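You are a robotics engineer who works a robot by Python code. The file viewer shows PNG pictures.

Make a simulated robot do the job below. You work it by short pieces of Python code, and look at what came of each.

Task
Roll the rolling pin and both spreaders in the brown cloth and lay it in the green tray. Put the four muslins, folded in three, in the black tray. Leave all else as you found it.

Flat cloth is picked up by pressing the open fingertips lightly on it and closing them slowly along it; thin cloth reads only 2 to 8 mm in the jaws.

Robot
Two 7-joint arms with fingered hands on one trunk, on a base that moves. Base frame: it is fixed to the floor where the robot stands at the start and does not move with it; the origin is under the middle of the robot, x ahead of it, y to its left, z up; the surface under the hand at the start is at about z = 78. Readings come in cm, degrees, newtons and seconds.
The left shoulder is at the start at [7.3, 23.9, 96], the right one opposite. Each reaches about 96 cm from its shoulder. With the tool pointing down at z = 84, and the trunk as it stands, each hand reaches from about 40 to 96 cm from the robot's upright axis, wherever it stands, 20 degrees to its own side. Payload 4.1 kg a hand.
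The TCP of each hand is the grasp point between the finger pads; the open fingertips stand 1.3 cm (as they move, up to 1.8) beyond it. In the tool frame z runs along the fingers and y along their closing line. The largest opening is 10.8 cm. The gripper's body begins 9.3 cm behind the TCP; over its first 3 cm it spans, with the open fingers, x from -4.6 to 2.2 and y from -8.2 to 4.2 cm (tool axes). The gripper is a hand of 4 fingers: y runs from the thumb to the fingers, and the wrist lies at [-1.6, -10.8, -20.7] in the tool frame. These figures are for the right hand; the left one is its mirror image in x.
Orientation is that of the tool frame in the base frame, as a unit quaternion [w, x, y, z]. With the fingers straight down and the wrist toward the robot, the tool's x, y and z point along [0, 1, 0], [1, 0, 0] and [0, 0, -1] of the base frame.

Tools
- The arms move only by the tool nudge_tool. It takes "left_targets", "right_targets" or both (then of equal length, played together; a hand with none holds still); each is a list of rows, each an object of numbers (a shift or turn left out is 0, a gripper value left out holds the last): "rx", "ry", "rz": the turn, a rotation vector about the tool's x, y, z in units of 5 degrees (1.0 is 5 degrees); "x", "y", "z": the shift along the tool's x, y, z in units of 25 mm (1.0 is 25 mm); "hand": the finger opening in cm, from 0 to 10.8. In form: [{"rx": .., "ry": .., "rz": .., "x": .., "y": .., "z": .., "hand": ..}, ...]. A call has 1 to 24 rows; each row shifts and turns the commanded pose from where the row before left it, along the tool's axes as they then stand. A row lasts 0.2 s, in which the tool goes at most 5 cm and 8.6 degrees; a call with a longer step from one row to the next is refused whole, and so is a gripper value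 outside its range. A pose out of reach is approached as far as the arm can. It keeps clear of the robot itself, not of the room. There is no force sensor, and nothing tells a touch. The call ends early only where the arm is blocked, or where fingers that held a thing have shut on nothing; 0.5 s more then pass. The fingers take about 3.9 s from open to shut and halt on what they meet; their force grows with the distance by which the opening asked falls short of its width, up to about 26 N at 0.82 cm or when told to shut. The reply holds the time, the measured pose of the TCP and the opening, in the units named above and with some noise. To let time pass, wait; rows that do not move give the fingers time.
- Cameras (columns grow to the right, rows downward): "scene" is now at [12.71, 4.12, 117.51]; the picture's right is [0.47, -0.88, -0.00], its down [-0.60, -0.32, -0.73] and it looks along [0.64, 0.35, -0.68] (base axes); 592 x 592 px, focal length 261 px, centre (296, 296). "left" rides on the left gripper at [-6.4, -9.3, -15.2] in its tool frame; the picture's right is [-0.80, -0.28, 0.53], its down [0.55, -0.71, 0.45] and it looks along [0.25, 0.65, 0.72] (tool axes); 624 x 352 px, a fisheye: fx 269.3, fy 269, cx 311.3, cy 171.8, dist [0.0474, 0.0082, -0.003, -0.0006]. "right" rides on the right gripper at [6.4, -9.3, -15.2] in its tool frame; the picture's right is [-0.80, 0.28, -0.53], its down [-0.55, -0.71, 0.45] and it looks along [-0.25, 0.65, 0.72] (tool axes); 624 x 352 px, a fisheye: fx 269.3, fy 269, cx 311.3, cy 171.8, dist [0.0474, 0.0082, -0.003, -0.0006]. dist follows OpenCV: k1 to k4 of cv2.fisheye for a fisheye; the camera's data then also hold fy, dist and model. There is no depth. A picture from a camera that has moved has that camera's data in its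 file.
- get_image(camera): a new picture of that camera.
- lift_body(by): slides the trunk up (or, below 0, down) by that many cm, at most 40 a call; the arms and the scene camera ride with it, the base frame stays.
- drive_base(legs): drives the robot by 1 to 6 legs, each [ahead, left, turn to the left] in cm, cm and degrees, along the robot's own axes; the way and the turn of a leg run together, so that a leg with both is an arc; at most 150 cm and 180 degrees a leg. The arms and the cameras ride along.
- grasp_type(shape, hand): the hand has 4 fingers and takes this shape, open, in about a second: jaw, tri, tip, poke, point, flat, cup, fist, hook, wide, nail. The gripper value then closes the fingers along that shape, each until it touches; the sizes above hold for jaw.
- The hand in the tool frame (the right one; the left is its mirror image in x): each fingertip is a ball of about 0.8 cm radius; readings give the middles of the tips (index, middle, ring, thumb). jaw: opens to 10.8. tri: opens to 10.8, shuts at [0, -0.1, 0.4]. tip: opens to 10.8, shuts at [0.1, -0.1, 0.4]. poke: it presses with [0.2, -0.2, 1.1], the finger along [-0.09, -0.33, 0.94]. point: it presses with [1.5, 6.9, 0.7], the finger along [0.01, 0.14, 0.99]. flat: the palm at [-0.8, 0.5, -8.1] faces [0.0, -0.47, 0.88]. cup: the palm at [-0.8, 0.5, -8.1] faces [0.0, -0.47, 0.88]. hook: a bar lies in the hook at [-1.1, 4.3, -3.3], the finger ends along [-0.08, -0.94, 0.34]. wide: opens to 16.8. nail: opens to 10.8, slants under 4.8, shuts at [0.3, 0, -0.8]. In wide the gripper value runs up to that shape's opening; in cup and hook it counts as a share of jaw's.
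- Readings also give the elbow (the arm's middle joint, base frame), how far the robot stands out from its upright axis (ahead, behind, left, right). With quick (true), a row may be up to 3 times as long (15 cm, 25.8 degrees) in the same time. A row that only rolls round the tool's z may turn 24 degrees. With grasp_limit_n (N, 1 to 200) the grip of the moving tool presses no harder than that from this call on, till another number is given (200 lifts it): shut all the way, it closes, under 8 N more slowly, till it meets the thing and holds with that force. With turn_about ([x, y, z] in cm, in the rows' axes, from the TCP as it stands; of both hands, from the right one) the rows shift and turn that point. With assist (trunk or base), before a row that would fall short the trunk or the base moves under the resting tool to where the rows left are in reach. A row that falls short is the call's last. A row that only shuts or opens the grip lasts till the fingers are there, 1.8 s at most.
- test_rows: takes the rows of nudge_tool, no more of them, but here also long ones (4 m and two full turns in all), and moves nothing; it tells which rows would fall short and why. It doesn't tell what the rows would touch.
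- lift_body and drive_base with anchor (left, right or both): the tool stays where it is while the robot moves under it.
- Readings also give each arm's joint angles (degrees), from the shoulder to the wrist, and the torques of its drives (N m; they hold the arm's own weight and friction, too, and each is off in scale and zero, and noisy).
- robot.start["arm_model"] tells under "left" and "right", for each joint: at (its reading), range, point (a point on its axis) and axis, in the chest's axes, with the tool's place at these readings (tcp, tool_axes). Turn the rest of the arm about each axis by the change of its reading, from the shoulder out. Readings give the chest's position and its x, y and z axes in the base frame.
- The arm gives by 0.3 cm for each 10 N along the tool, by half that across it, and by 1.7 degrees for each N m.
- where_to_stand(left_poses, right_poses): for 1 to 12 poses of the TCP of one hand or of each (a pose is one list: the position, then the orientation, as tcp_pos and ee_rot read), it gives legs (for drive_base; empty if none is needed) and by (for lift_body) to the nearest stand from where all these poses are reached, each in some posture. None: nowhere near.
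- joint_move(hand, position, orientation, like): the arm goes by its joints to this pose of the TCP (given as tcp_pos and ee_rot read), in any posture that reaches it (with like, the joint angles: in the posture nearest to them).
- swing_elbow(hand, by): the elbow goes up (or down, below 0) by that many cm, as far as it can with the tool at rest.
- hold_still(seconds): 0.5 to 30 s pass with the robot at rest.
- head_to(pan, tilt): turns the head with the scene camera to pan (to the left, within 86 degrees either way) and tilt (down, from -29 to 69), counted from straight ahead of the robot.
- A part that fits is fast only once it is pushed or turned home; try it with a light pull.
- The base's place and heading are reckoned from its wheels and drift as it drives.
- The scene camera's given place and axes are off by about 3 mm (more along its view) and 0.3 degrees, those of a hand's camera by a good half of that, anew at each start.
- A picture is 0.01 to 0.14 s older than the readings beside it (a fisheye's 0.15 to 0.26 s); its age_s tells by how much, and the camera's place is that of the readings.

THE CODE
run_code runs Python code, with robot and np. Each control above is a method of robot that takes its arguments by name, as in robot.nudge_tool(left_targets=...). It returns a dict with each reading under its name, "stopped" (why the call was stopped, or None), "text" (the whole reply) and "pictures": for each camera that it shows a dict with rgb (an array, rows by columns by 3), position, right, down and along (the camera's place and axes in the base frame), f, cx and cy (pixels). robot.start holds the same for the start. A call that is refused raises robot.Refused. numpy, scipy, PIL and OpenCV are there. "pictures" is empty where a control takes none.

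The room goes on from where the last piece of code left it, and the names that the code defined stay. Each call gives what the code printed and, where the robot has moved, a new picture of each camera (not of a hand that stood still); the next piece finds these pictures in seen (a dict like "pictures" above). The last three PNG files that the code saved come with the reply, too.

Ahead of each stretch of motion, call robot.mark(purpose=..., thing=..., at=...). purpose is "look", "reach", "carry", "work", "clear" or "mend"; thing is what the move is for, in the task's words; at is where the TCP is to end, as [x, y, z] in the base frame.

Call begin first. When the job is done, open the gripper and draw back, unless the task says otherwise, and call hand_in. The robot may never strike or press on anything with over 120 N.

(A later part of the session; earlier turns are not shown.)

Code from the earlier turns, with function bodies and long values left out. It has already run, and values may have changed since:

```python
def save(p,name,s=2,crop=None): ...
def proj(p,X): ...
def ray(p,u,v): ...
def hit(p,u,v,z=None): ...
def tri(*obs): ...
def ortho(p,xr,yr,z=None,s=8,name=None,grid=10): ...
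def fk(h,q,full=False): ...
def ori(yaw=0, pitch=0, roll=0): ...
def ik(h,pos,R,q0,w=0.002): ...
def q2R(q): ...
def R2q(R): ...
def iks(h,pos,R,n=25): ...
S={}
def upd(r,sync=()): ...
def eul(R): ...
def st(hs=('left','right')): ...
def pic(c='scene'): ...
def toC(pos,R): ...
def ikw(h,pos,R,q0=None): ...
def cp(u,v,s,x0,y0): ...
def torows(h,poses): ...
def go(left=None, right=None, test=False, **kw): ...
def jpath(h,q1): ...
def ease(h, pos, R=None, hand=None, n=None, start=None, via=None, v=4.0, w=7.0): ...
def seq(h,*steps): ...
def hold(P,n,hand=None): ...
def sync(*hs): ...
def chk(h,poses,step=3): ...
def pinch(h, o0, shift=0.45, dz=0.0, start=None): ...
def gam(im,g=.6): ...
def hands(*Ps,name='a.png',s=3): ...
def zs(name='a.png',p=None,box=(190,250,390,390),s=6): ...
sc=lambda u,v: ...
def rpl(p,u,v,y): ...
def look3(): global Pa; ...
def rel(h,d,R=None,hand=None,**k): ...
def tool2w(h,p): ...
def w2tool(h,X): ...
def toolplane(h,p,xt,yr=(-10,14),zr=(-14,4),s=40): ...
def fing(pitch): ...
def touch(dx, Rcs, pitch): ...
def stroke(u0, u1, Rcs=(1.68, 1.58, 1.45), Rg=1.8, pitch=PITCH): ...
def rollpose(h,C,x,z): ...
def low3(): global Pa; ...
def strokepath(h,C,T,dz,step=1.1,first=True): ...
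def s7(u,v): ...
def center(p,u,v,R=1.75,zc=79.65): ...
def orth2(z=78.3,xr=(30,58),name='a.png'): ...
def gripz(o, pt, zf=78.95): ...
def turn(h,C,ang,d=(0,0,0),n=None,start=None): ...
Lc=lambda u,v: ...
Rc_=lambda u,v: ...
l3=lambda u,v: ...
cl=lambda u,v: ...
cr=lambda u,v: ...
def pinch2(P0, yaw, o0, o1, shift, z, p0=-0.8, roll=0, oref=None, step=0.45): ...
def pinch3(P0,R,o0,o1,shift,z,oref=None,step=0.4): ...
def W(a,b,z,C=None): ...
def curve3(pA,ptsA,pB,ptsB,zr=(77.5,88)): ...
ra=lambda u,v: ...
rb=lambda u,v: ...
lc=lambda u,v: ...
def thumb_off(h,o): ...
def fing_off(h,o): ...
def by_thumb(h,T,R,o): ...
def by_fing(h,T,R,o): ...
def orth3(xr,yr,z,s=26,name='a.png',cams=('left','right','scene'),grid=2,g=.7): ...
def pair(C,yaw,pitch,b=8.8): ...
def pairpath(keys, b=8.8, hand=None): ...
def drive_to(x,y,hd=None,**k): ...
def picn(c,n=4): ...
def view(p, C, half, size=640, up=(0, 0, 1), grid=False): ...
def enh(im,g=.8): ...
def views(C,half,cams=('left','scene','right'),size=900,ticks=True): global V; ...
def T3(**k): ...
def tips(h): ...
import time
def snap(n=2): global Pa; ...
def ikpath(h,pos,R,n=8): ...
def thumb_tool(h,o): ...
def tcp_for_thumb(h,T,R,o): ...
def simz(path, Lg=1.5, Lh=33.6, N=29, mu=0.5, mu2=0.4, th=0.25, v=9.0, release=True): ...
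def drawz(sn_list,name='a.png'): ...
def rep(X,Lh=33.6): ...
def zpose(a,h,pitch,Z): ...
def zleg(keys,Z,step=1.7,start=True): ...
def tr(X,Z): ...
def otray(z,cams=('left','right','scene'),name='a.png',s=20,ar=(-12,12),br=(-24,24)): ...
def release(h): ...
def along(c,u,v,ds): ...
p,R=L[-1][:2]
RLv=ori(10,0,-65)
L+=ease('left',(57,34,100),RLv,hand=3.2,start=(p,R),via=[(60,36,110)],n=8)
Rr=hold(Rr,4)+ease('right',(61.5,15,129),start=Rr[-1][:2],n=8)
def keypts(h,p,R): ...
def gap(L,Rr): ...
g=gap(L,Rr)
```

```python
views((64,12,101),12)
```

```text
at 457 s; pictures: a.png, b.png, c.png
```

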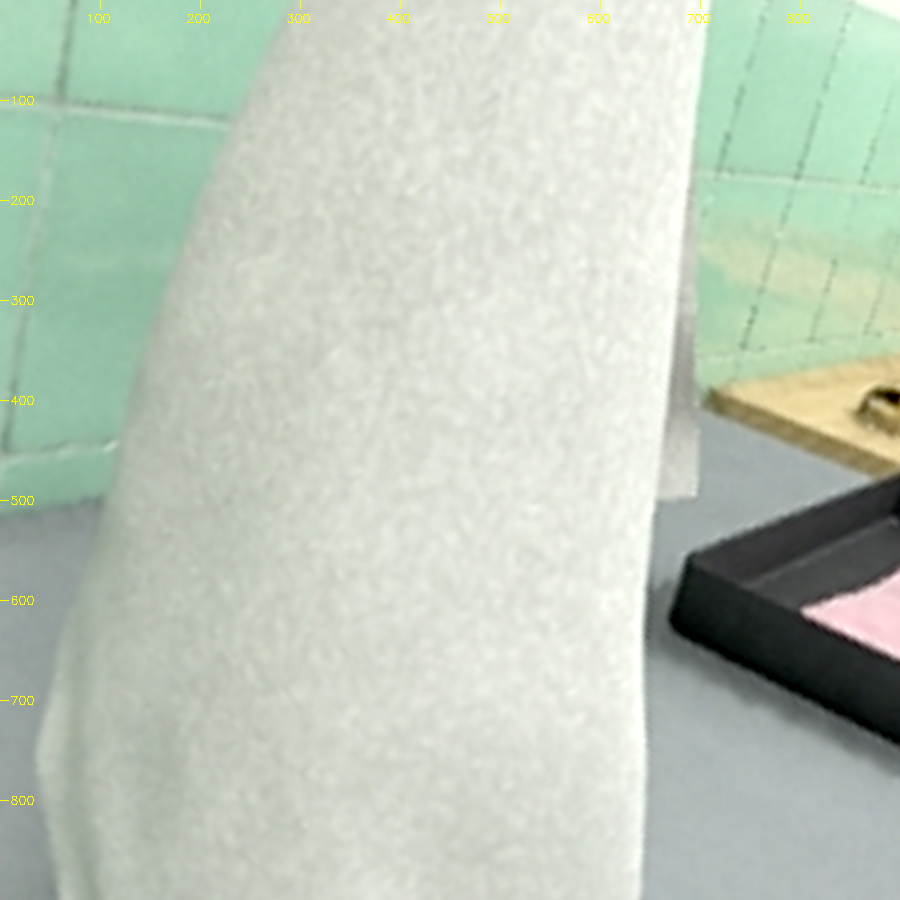

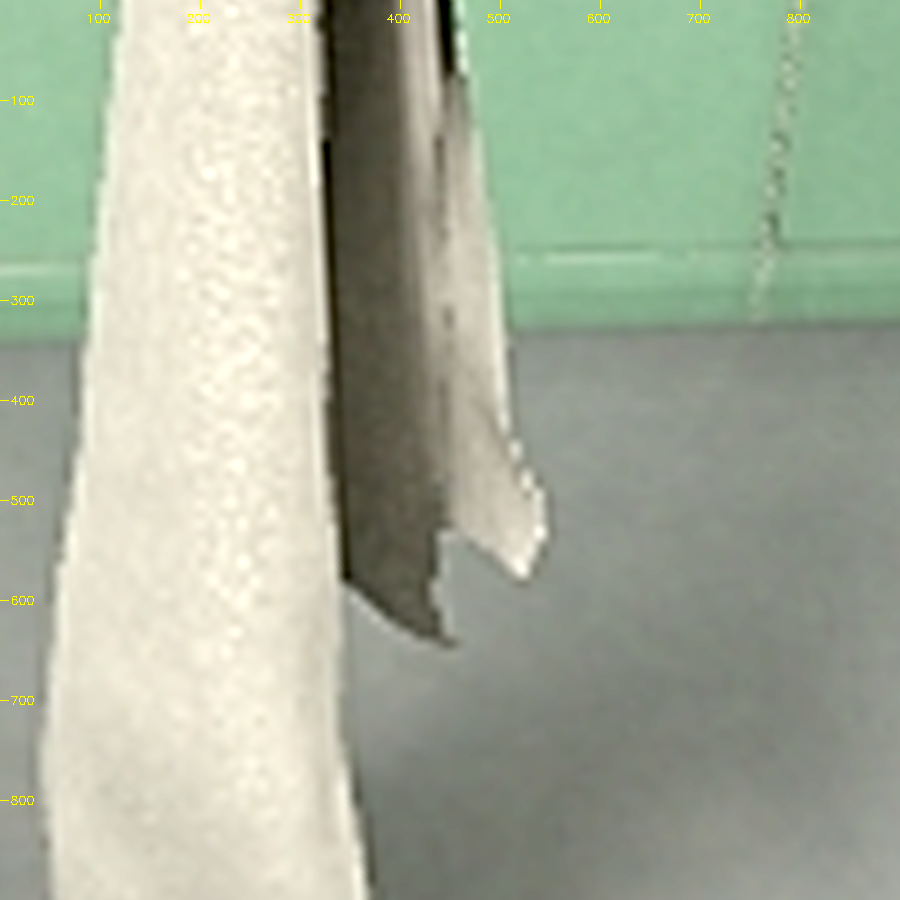

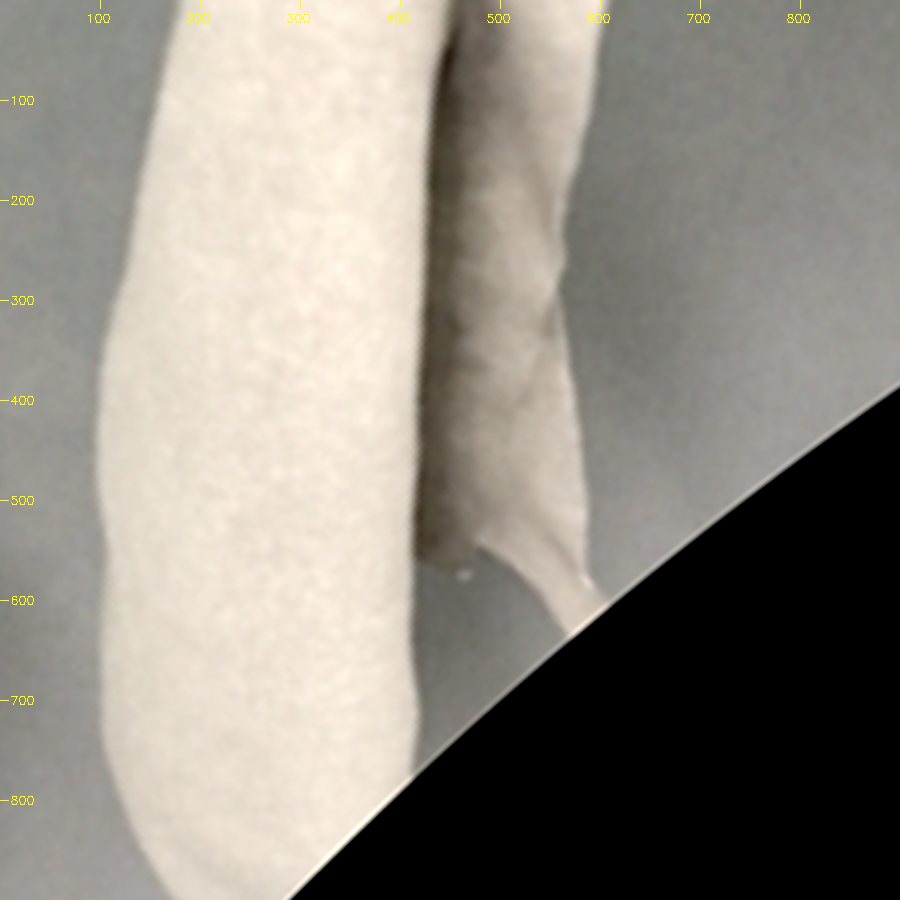

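```python
print('P1',T3(l=(697,497),s=(525,578))); print('P2',T3(s=(455,643),r=(465,575)))
print(curve3(V['scene'],[(547,520),(510,430),(500,280),(470,100)],V['left'],[(697,497),(697,400),(695,300),(692,200)],zr=(94,115)))
print(curve3(V['scene'],[(490,555),(455,528)],V['right'],[(570,640),(540,590),(510,560),(480,545)],zr=(94,115)))
def ikseq(h,*steps):
    q=S[h+'_joint angles']; P=seq(h,*steps)
    for i,(p,R,_) in enumerate(P):
        q,e,el=ikw(h,p,R,q)
        if i%5==4 or i==len(P)-1: print(h,p.round(),q.round().tolist(),e,el)
    return P
P=ikseq('right',dict(pos=np.array([55,14,128.]),R=ori(80,20,0),n=10),dict(pos=np.array([48,14,128.]),R=ori(160,25,0),n=10))
```

```text
P1 (array([ 57.22,  11.22, 102.14]), [0.14, 0.14])
P2 (array([62.02, 11.81, 95.95]), [0.11, 0.11])
[[ 57.88  10.62 103.2    0.46]
 [ 58.26  11.62 105.7    1.63]
 [ 59.45  11.87 109.2    3.55]
 [ 62.21  12.31 112.5  187.36]]
[[ 61.03  11.32  99.7    0.55]
 [ 61.36  12.23 100.4    6.38]]
right [ 58.  14. 128.] [135.0, 64.0, -119.0, 117.0, 85.0, -20.0, 52.0] 0.0 [ 22. -20. 151.]
right [ 55.  14. 128.] [102.0, 66.0, -72.0, 99.0, 140.0, -50.0, -32.0] 0.0 [ 28. -25. 139.]
right [ 52.  14. 128.] [95.0, 51.0, -58.0, 75.0, 155.0, -90.0, -62.0] 0.0 [ 35. -19. 135.]
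right [ 48.  14. 128.] [100.0, 41.0, -62.0, 66.0, 164.0, -115.0, -82.0] 2.15 [ 37. -12. 136.]
at 457 s; pictures: none, as the robot has not moved
```

```python
P=ikseq('right',dict(pos=np.array([60,14,128.]),R=ori(70,85,0),n=18))
go(None,P,test=True)
```

```text
right [ 61.  15. 129.] [124.0, 65.0, -114.0, 122.0, 30.0, -42.0, 115.0] 0.0 [ 25. -22. 147.]
right [ 61.  14. 128.] [86.0, 71.0, -82.0, 115.0, -21.0, -23.0, 132.0] 0.0 [ 26. -30. 131.]
right [ 60.  14. 128.] [44.0, 40.0, -25.0, 99.0, -39.0, 17.0, 112.0] 0.0 [ 28. -22. 104.]
right [ 60.  14. 128.] [42.0, 28.0, -17.0, 90.0, -32.0, 36.0, 96.0] 0.0 [ 29. -16. 100.]
every row is in reach
right fingertips at the last pose, as now bent (base frame): [[59.3, 14.9, 128.9], [61.1, 14.2, 128.7], [62.6, 13.2, 128.5], [59.8, 14.3, 127.8]]
at 457 s; pictures: scene
```

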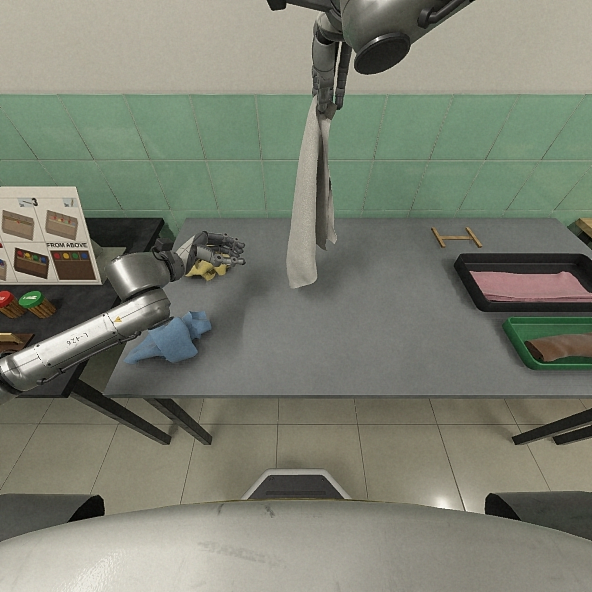

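```python
robot.mark(purpose='work',thing='white muslin',at=[60,14,128])
r=go(None,P); st(); time.sleep(2.6); snap(1); views((59,15,104),26)
```

```text
t 461.0 base [-5.93, 23.13, -2.4] chest [-5.46, 23.01, 122.12]
left [57.05, 34.03, 99.95] [  9.7   0.1 -65.2] open 3.04 err [ 0.05  0.03 -0.05] q [24.0, 56.0, -42.0, 122.0, 20.0, -30.0, 114.0] elb [19.1, 75.4, 102.9]
right [59.97, 14.16, 128.05] [70.4 85.3 -0.2] open 0.13 err [-0.03  0.16  0.05] q [42.0, 23.0, -10.0, 88.0, -42.0, 40.0, 103.0] elb [28.6, -13.4, 98.4]
at 464 s; pictures: scene, right, a.png, b.png, c.png
```

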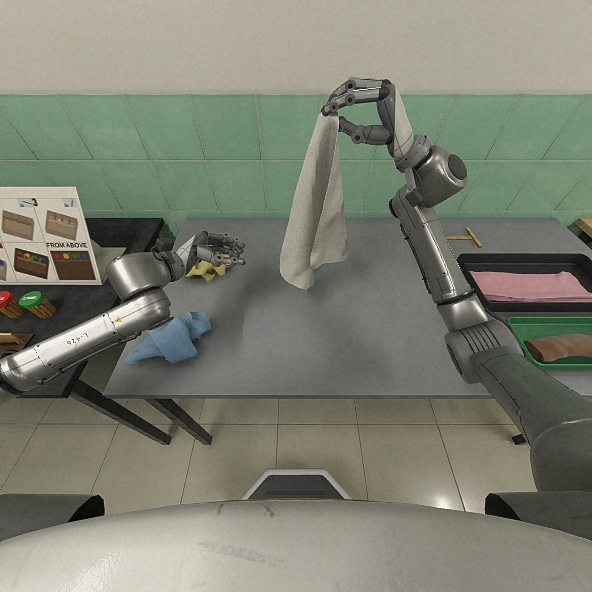

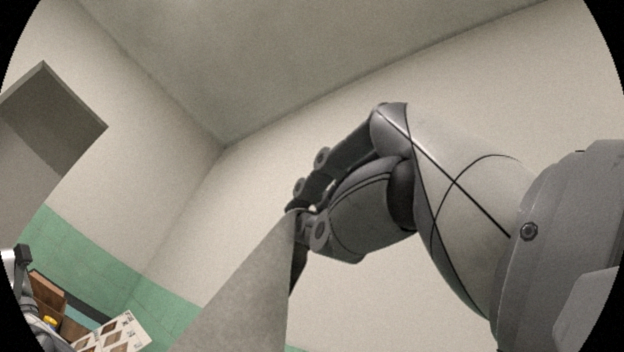

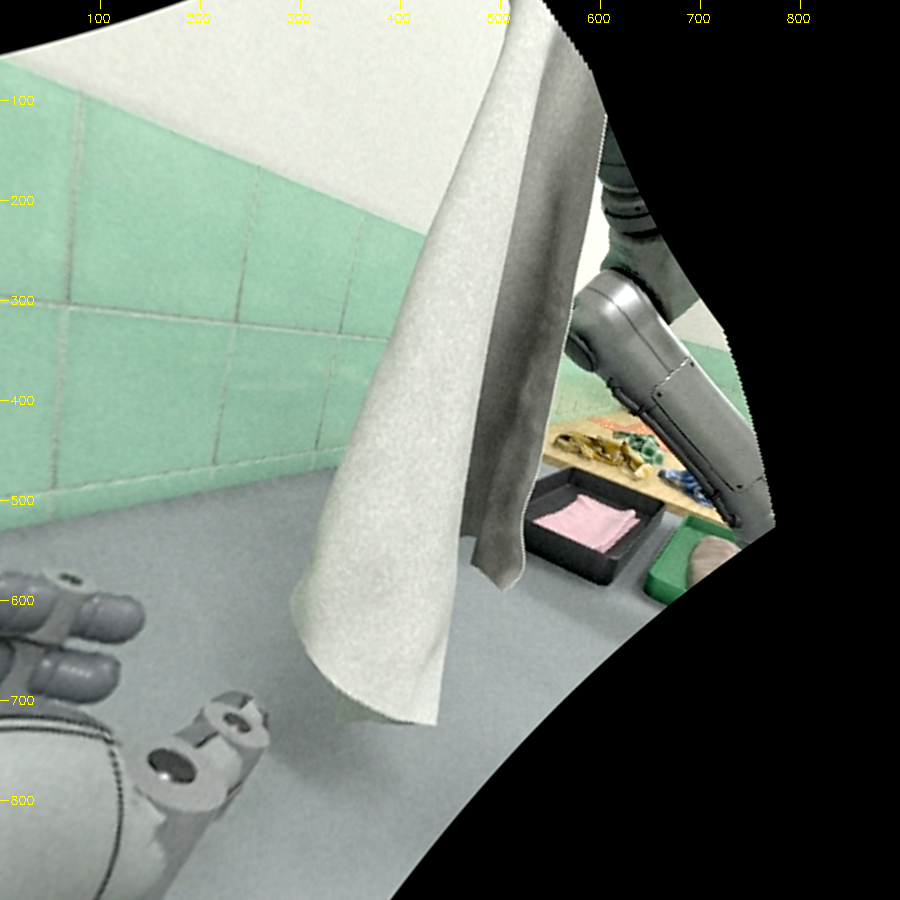

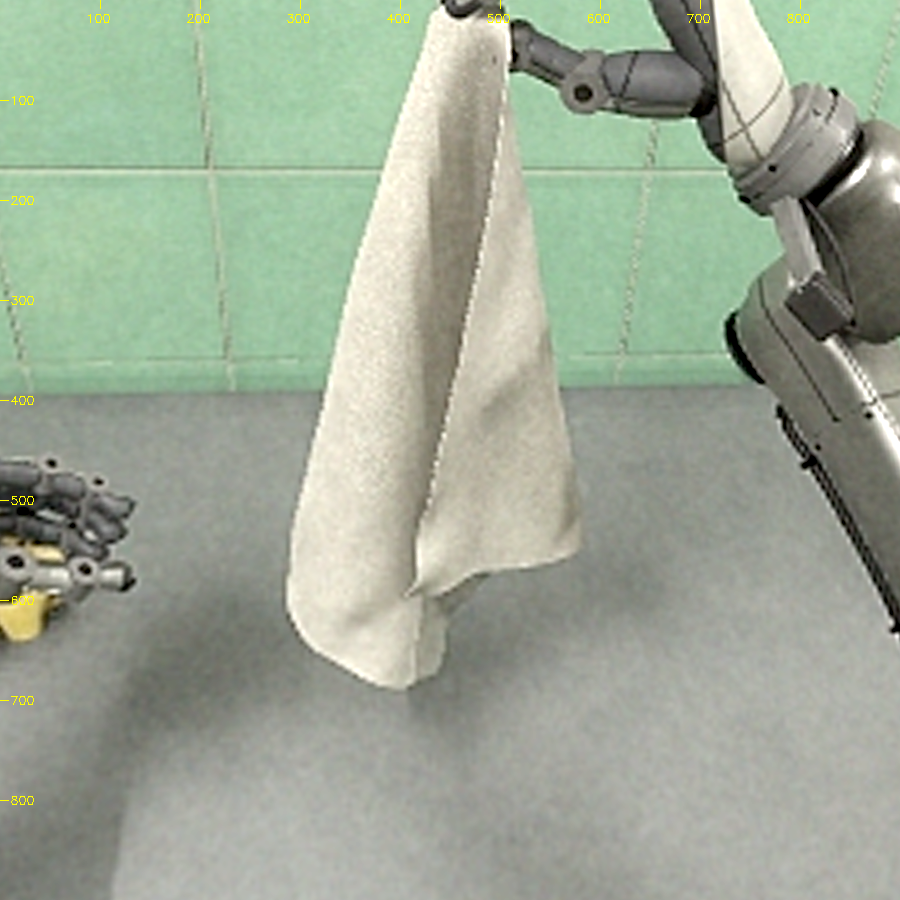

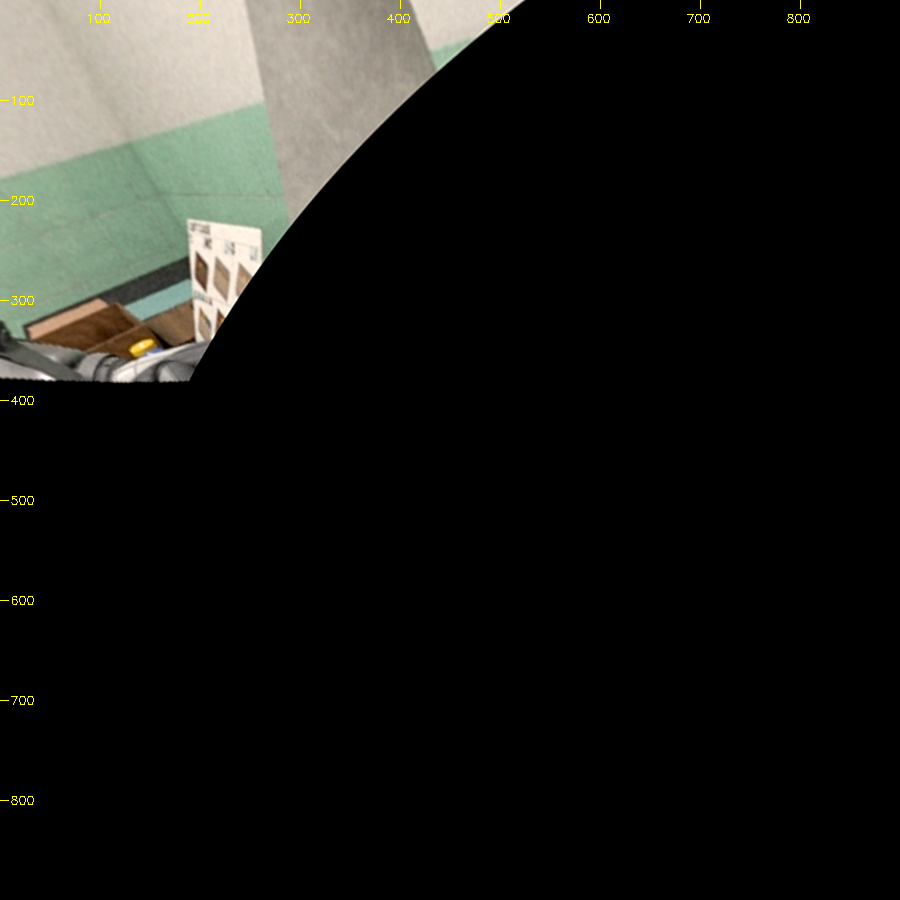

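```python
time.sleep(2); snap(3); print(T3(l=(505,590),s=(405,597)))
views((54,15,99),9,cams=('left','scene'))
```

```text
(array([52.47, 18.06, 98.99]), [0.15, 0.15])
at 466 s; pictures: a.png, b.png
```

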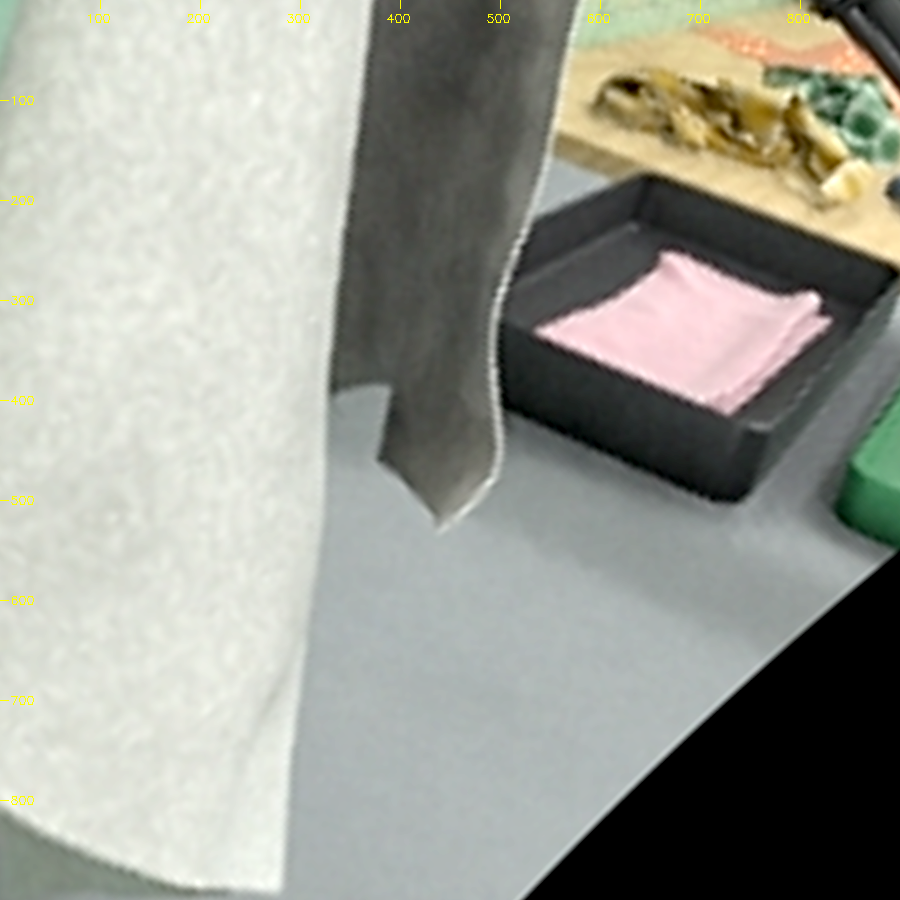

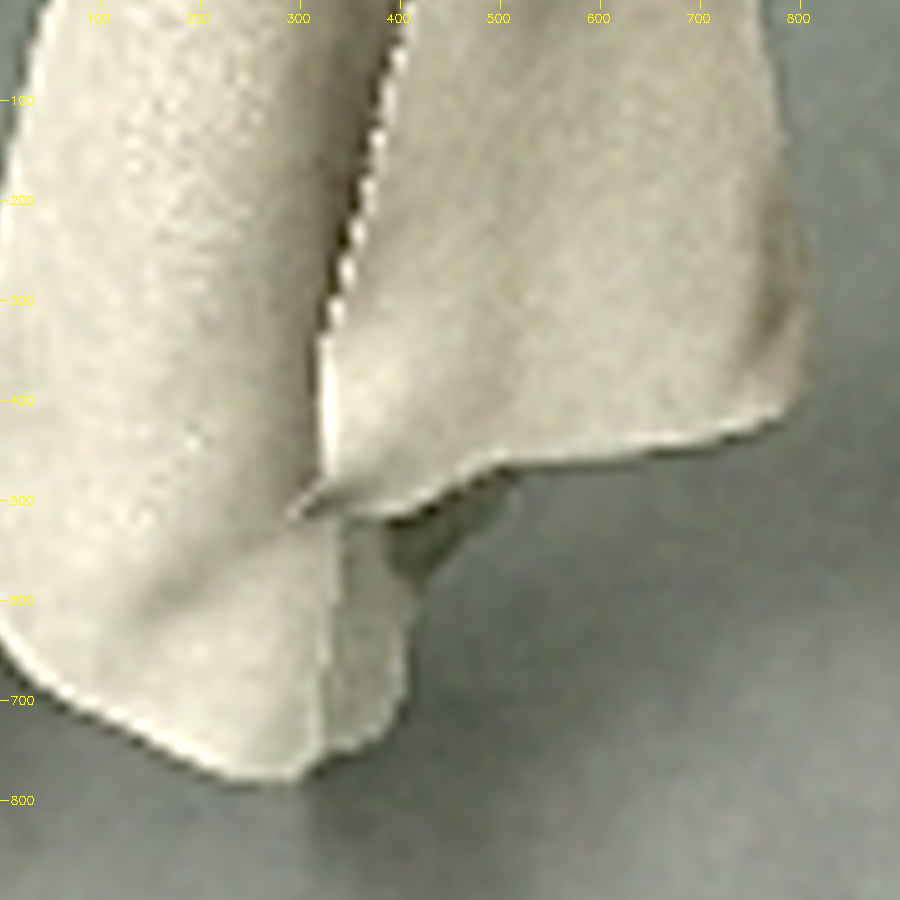

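```python
print(T3(l=(440,532),s=(292,520)))
print(curve3(V['left'],[(495,478),(500,430),(493,340),(515,260),(550,150),(578,10)],V['scene'],[(292,520),(326,480),(322,350),(350,250),(380,130),(410,0)],zr=(94,112)))
print(curve3(V['left'],[(410,492),(380,458),(388,388),(335,392)],V['scene'],[(292,520),(400,518),(450,490),(490,468),(600,460),(750,425),(800,390)],zr=(92,104)))
```

```text
(array([52.7 , 18.25, 98.79]), [0.17, 0.17])
[[ 52.28  17.67 100.09   0.51]
 [ 52.44  17.75 101.03   4.2 ]
 [ 53.1   17.58 102.49   5.52]
 [ 53.19  17.41 103.94   1.75]
 [ 53.32  16.87 105.83   6.06]
 [ 53.66  16.57 108.14   4.16]]
[[54.7  14.44 97.49  0.41]
 [56.85 10.43 95.94  0.75]
 [58.43  6.6  96.    0.37]
 [59.98  6.16 95.09 15.48]]
at 466 s; pictures: none, as the robot has not moved
```

```python
RL=ori(24,0,-72); G3=np.array([52.7,16.4,100.1]); pre=G3-5.2*RL[:,2]
P=ikseq('left',dict(pos=pre,R=RL,hand=3.0,via=[pre-5*RL[:,2]],n=7))
robot.mark(purpose='reach',thing='white muslin',at=G3.tolist())
r=go(P); st(['left']); print(tips('left')); snap(3); views((52.6,18,100),7,cams=('left','scene'))
for c in V: print(c,proj(V[c],tips('left')).round().tolist())
```

```text
left [ 51.  25. 102.] [18.0, 34.0, -44.0, 133.0, -7.0, -55.0, 123.0] 0.0 [18. 65. 92.]
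left [ 51.  21. 102.] [18.0, 26.0, -47.0, 129.0, -15.0, -59.0, 124.0] 0.0 [18. 60. 89.]
t 468.0 base [-5.93, 23.13, -2.4] chest [-5.48, 22.92, 122.12]
left [50.76, 20.93, 101.69] [ 24.1  -0.2 -72. ] open 2.93 err [ 0.07  0.01 -0.02] q [19.0, 26.0, -47.0, 130.0, -16.0, -59.0, 124.0] elb [17.6, 59.8, 89.4]
[[ 53.18  21.17 102.25]
 [ 52.95  21.76 100.51]
 [ 52.5   22.67  99.06]
 [ 48.68  19.7  101.53]]
left [[256.0, 333.0], [215.0, 452.0], [162.0, 562.0], [500.0, 545.0]]
scene [[242.0, 323.0], [206.0, 419.0], [150.0, 508.0], [356.0, 561.0]]
at 468 s; pictures: scene, left, a.png, b.png
```

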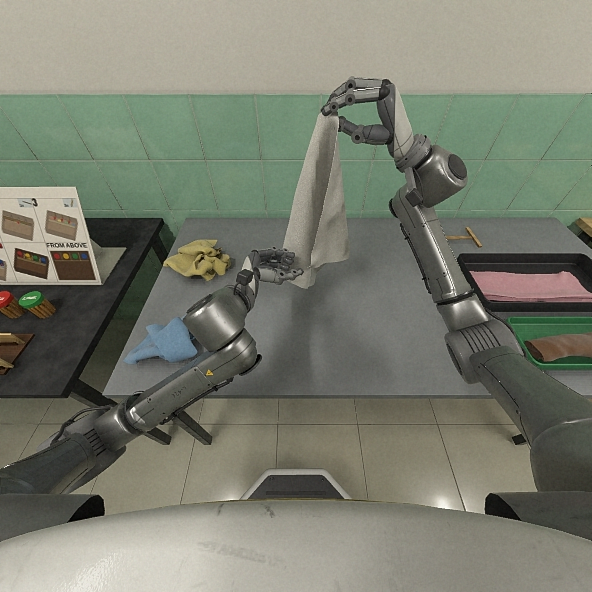

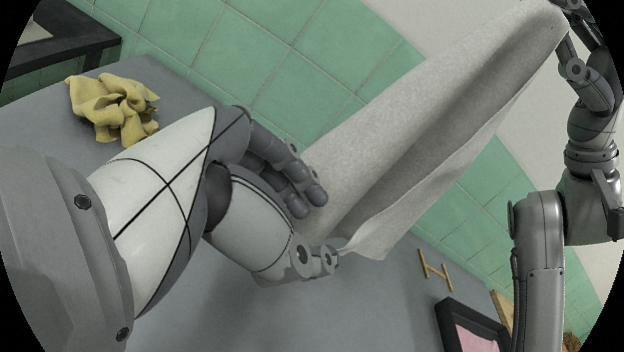

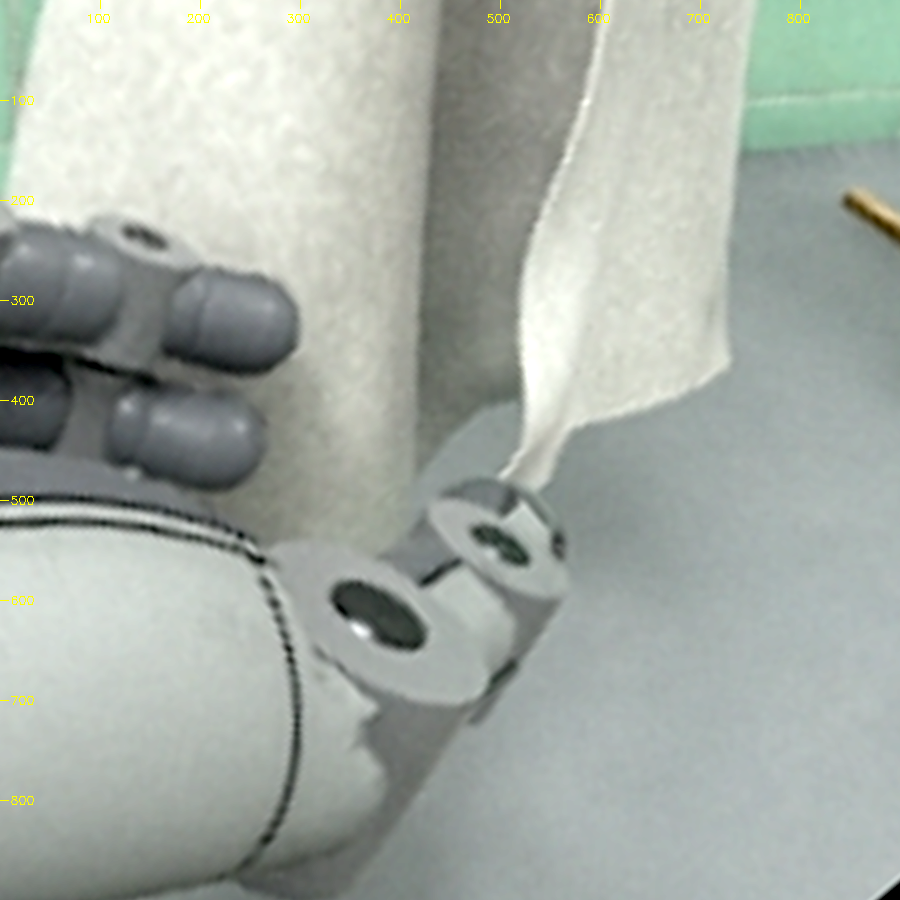

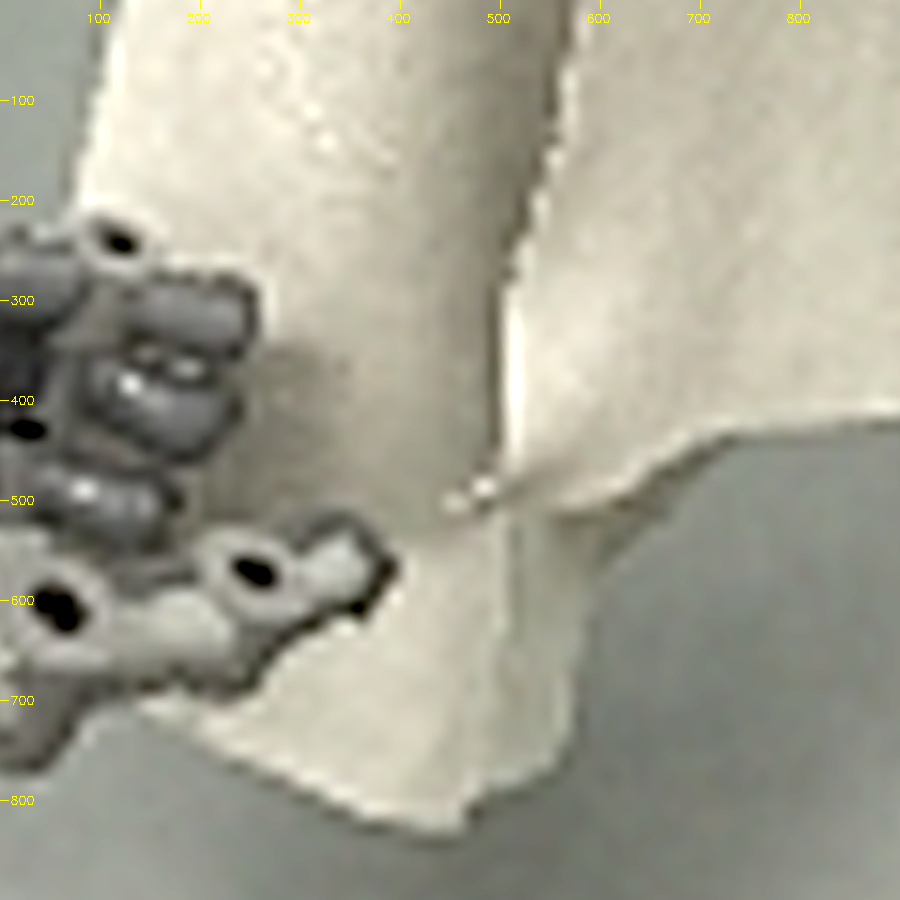

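```python
print(curve3(V['left'],[(522,450),(523,390),(520,300),(540,210),(585,100)],V['scene'],[(445,512),(500,470),(503,400),(503,300),(540,200),(565,90),(580,0)],zr=(94,112)))
print(curve3(V['left'],[(548,485),(572,430),(650,402),(728,365)],V['scene'],[(445,512),(560,515),(620,502),(680,455),(730,432),(900,420)],zr=(92,104)))
print('idx',T3(l=(250,322),s=(215,315)),'thumb',T3(l=(495,535),s=(340,558)),tips('left'))
```

```text
[[5.1730e+01 1.7280e+01 1.0043e+02 1.1200e+00]
 [5.2080e+01 1.7220e+01 1.0129e+02 2.2900e+00]
 [5.2570e+01 1.7240e+01 1.0257e+02 8.3000e-01]
 [5.2880e+01 1.6960e+01 1.0386e+02 4.0000e-02]
 [5.2760e+01 1.6660e+01 1.0557e+02 1.3400e+00]]
[[ 53.85  14.87  97.71   0.53]
 [ 55.73  13.03  97.31   4.05]
 [ 53.3   13.49  99.6    4.52]
 [ 51.37  13.9  101.6   13.69]]
idx (array([ 52.6 ,  21.57, 102.87]), [0.05, 0.05]) thumb (array([ 48.47,  19.95, 101.87]), [0.04, 0.04]) [[ 53.18  21.17 102.25]
 [ 52.95  21.76 100.51]
 [ 52.5   22.67  99.06]
 [ 48.68  19.7  101.53]]
at 468 s; pictures: none, as the robot has not moved
```

```python
G3=np.array([52.65,15.9,99.65])
P=seq('left',dict(pos=G3,n=5))+[(G3,RL,v) for v in (2.4,1.8,1.3,0,0,0)]
r=go(P,grasp_limit_n=15); st(['left']); print(S['left_fingertips'])
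print('pinch distance',np.linalg.norm(tips('left')[3]-tips('right')[3]))
snap(1); views(G3,7,cams=('left','scene'))
```

```text
t 474.2 base [-5.93, 23.13, -2.4] chest [-5.48, 22.89, 122.11]
left [52.71, 15.93, 99.61] [ 24.1  -0.2 -72. ] open 0.0 err [ 0.06  0.03 -0.04] q [21.0, 19.0, -50.0, 120.0, -19.0, -57.0, 125.0] elb [18.9, 55.2, 88.5]
[[-1.06, 0.36, 0.57], [0.92, 0.26, 0.54], [2.87, -0.03, -0.04], [-0.21, -0.46, 0.46]]
pinch distance 29.146356547603
at 475 s; pictures: scene, left, a.png, b.png
```

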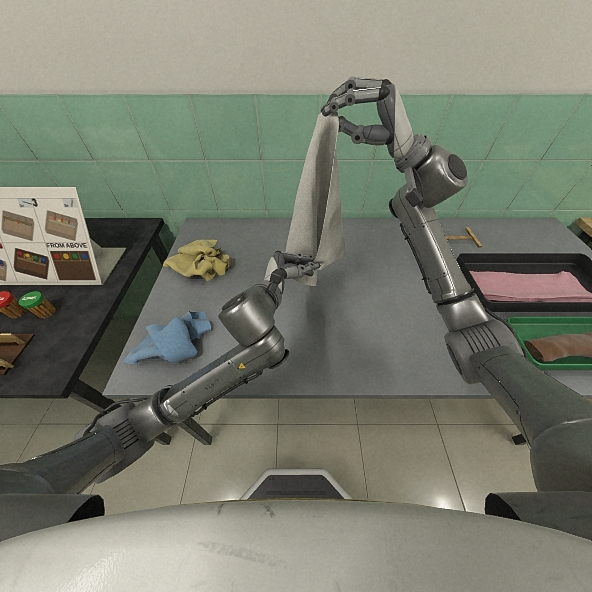

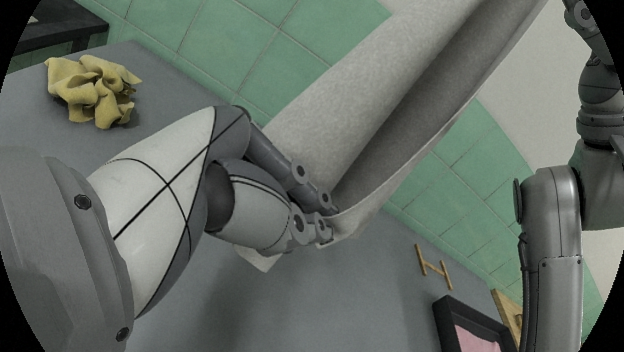

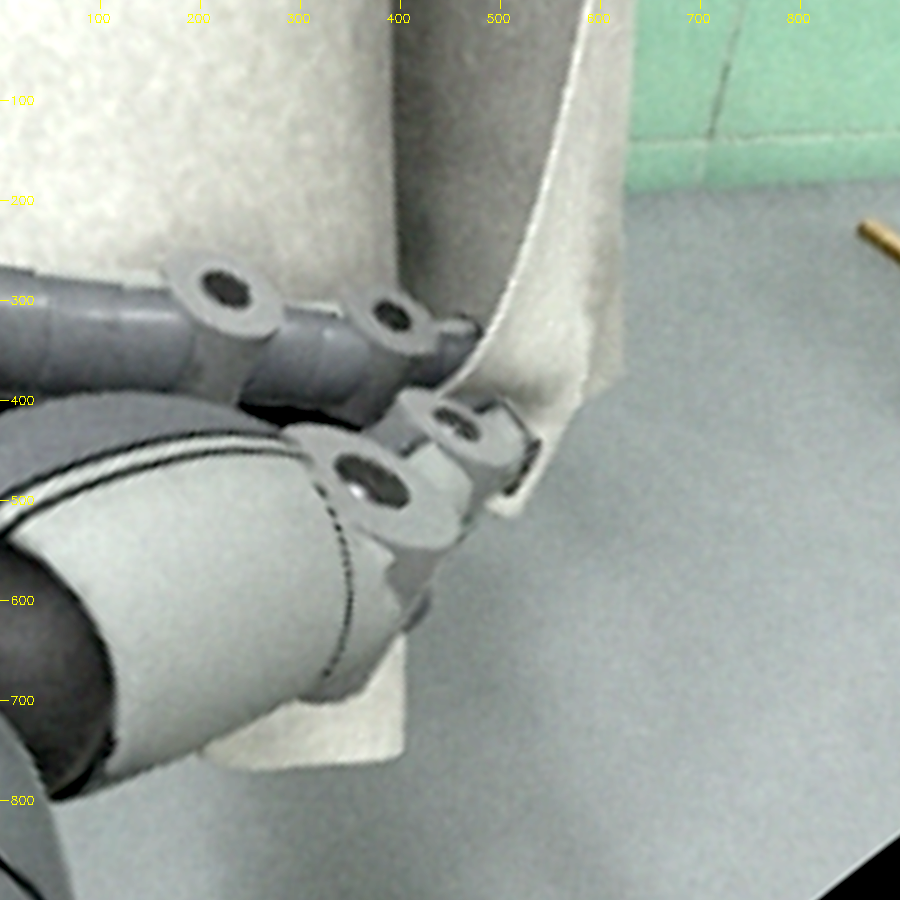

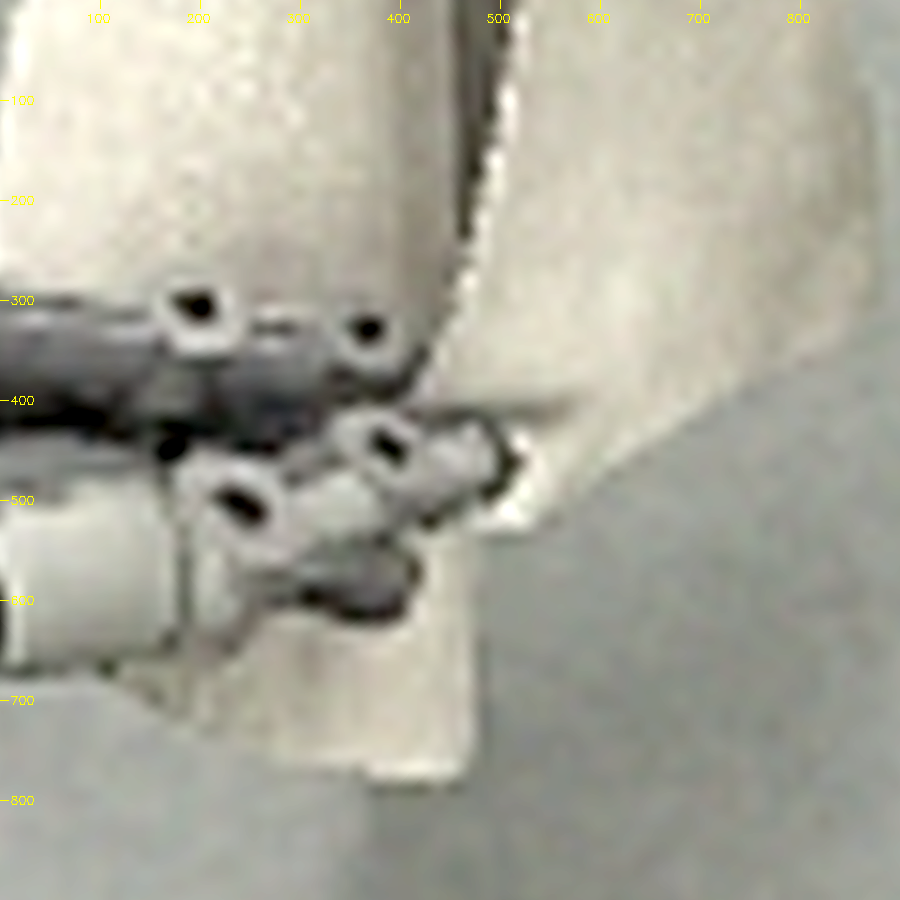

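```python
robot.mark(purpose='work',thing='white muslin',at=[57,20,121])
l,r_=pair((57,20,121),-2.6,10,15.0)
L=seq('left',dict(pos=l[0],R=l[1],via=[(53,31,106)],n=19))
Rr=seq('right',dict(pos=r_[0],R=ori(-2.6,10,-8),via=[(59,9,124)],n=19))
print(np.round([np.linalg.norm(a[0]-b[0]) for a,b in zip(L,Rr)],1),gap(L,Rr))
chk('left',L,5); chk('right',Rr,5)
r=go(L,Rr); st()
time.sleep(1.5); snap(2); views((57,20,104),22)
```

```text
[28.9 28.1 27.3 26.7 26.2 25.8 25.5 25.3 25.2 25.3 25.5 25.8 26.2 26.7
 27.2 27.9 28.7 29.5 30. ] [26. 26. 26. 26. 26. 25. 25. 25. 25. 25. 24. 23. 22. 21. 20. 19. 17. 16.
 15.]
left [ 53.  21. 102.] [29.0, 31.0, -49.0, 130.0, -4.0, -69.0, 116.0] 0.0 [24. 61. 94.]
left [ 54.  28. 108.] [43.0, 45.0, -45.0, 137.0, 20.0, -82.0, 105.0] 0.0 [ 30.  67. 105.]
left [ 56.  32. 114.] [59.0, 53.0, -42.0, 135.0, 41.0, -93.0, 90.0] 0.0 [ 34.  69. 115.]
left [ 58.  35. 121.] [74.0, 54.0, -44.0, 126.0, 54.0, -102.0, 74.0] 0.0 [ 37.  67. 123.]
right [ 60.  12. 127.] [42.0, 46.0, -26.0, 101.0, -49.0, 14.0, 125.0] 0.0 [ 26. -26. 105.]
right [ 59.  10. 125.] [75.0, 76.0, -73.0, 123.0, -4.0, -25.0, 108.0] 0.0 [ 23. -33. 128.]
right [ 58.   7. 123.] [96.0, 74.0, -85.0, 132.0, 38.0, -56.0, 90.0] 0.0 [ 24. -30. 136.]
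right [ 56.   5. 121.] [108.0, 65.0, -88.0, 128.0, 63.0, -80.0, 87.0] 0.0 [ 28. -25. 141.]
t 478.9 base [-5.93, 23.13, -2.4] chest [-5.45, 22.97, 122.14]
left [57.75, 35.13, 120.99] [-2.6  9.9  0.1] open 0.0 err [ 0.07  0.15 -0.01] q [75.0, 55.0, -46.0, 127.0, 55.0, -101.0, 76.0] elb [36.1, 67.2, 124.4]
right [56.33, 5.21, 121.06] [-2.1 10.2 -8. ] open 0.0 err [0.01 0.19 0.06] q [136.0, 62.0, -125.0, 128.0, 65.0, -57.0, 97.0] elb [22.3, -19.0, 152.1]
at 481 s; pictures: scene, right, left, a.png, b.png, c.png
```

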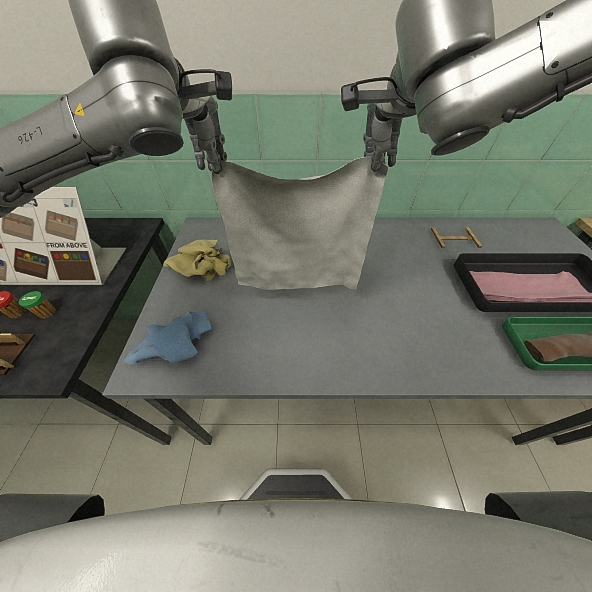

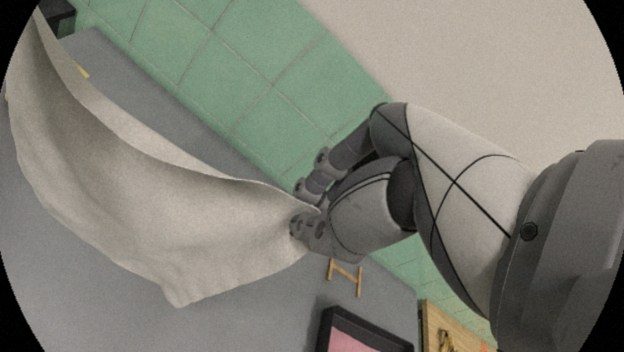

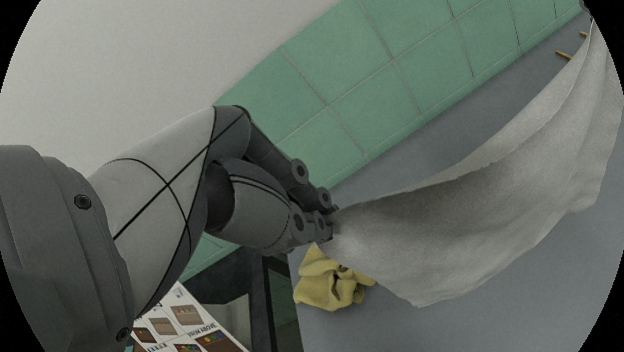

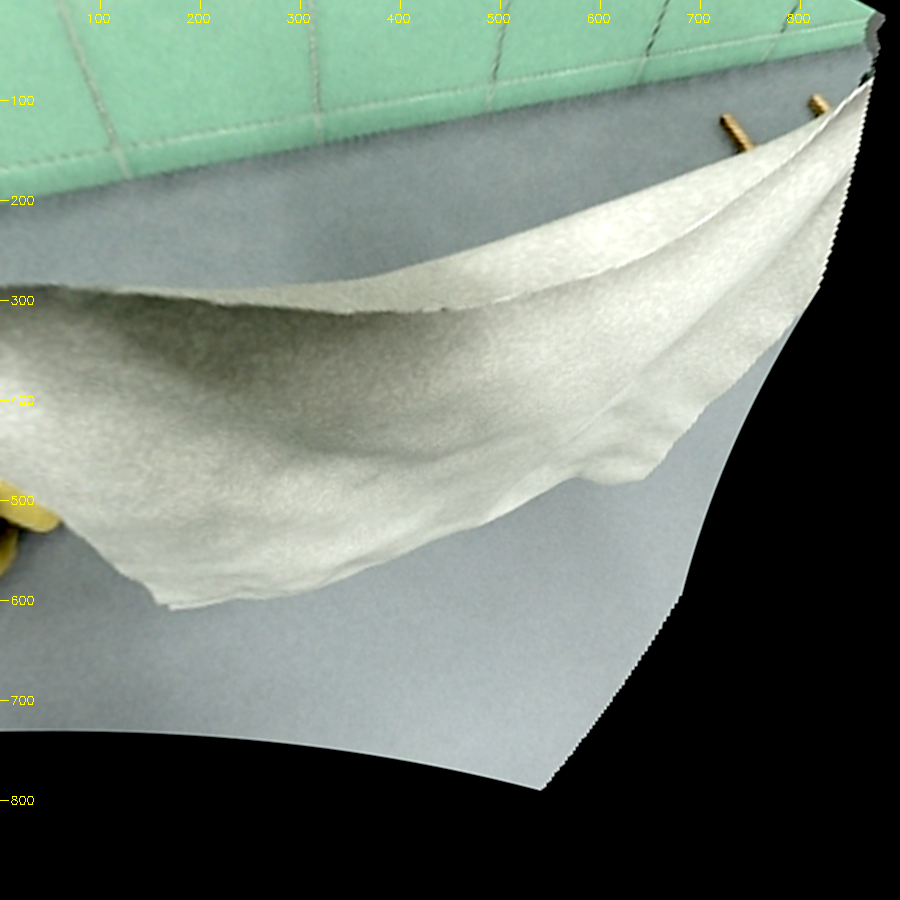

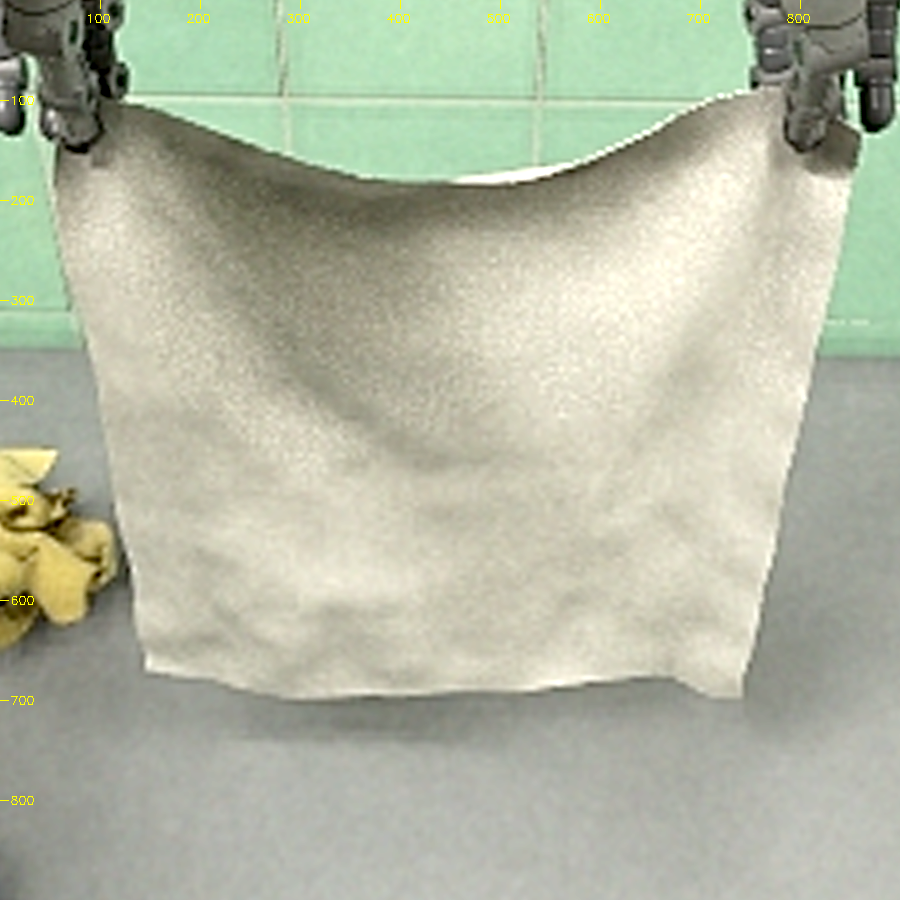

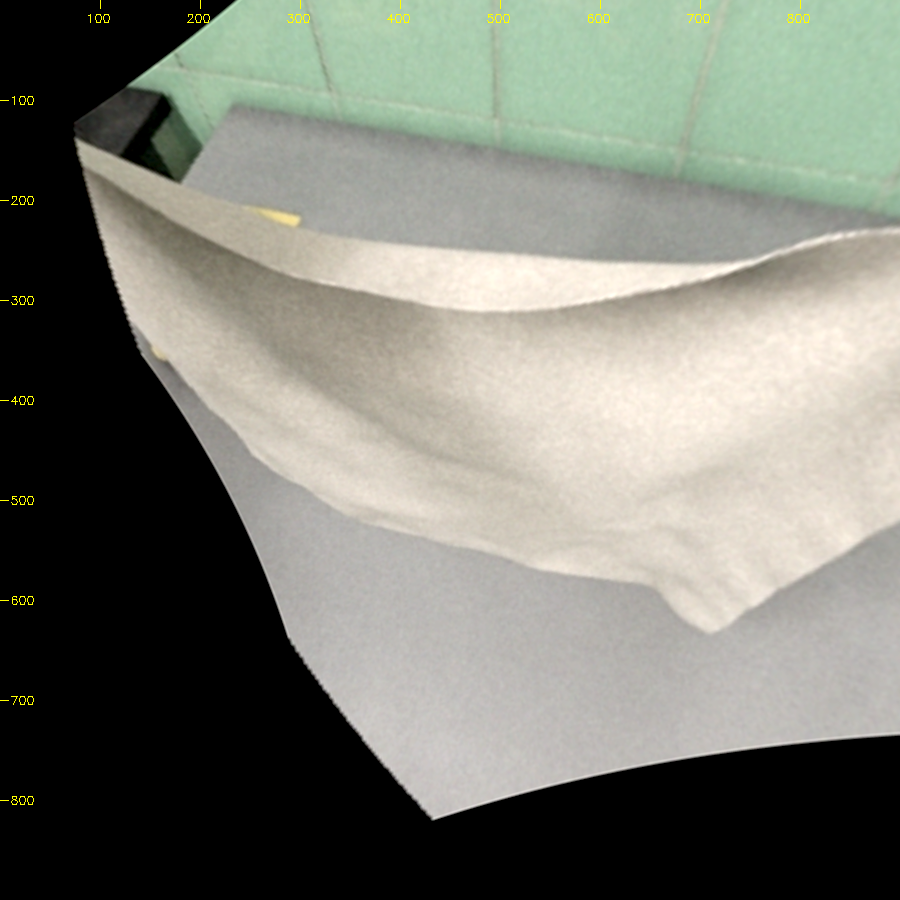

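```python
print('BL',T3(l=(170,608),s=(146,670))); print('BR',T3(l=(640,480),s=(742,697),r=(712,633)))
print('mid',curve3(V['scene'],[(300,698),(450,693),(600,680)],V['left'],[(170,608),(300,594),(400,555),(490,522),(575,478),(640,480)],zr=(80,95)))
E=curve3(V['scene'],[(150,112),(250,148),(350,176),(450,184),(550,175),(650,135),(720,100)],V['left'],[(0,285),(100,292),(220,304),(350,314),(470,307),(600,277),(700,225),(800,140),(870,80)],zr=(110,124)); print(E)
pts=np.vstack([tips('left')[3],E[:,:3],tips('right')[3]]); print(np.linalg.norm(np.diff(pts,axis=0),axis=1).sum())
```

```text
BL (array([59.91, 37.3 , 85.62]), [0.25, 0.25])
BR (array([55.2 ,  3.06, 87.89]), [0.48, 0.52, 0.05])
mid [[57.52 28.4  85.57  0.4 ]
 [57.27 19.75 86.    0.38]
 [57.24 11.13 86.86  0.24]]
[[ 57.55  32.37 121.2    1.29]
 [ 56.55  28.34 120.07   1.23]
 [ 55.58  24.28 119.27   1.4 ]
 [ 54.93  20.24 119.2    1.47]
 [ 55.    16.2  119.53   0.88]
 [ 55.81  12.15 120.87   1.64]
 [ 56.6    9.3  122.     0.91]]
30.86427147693319
at 481 s; pictures: none, as the robot has not moved
```

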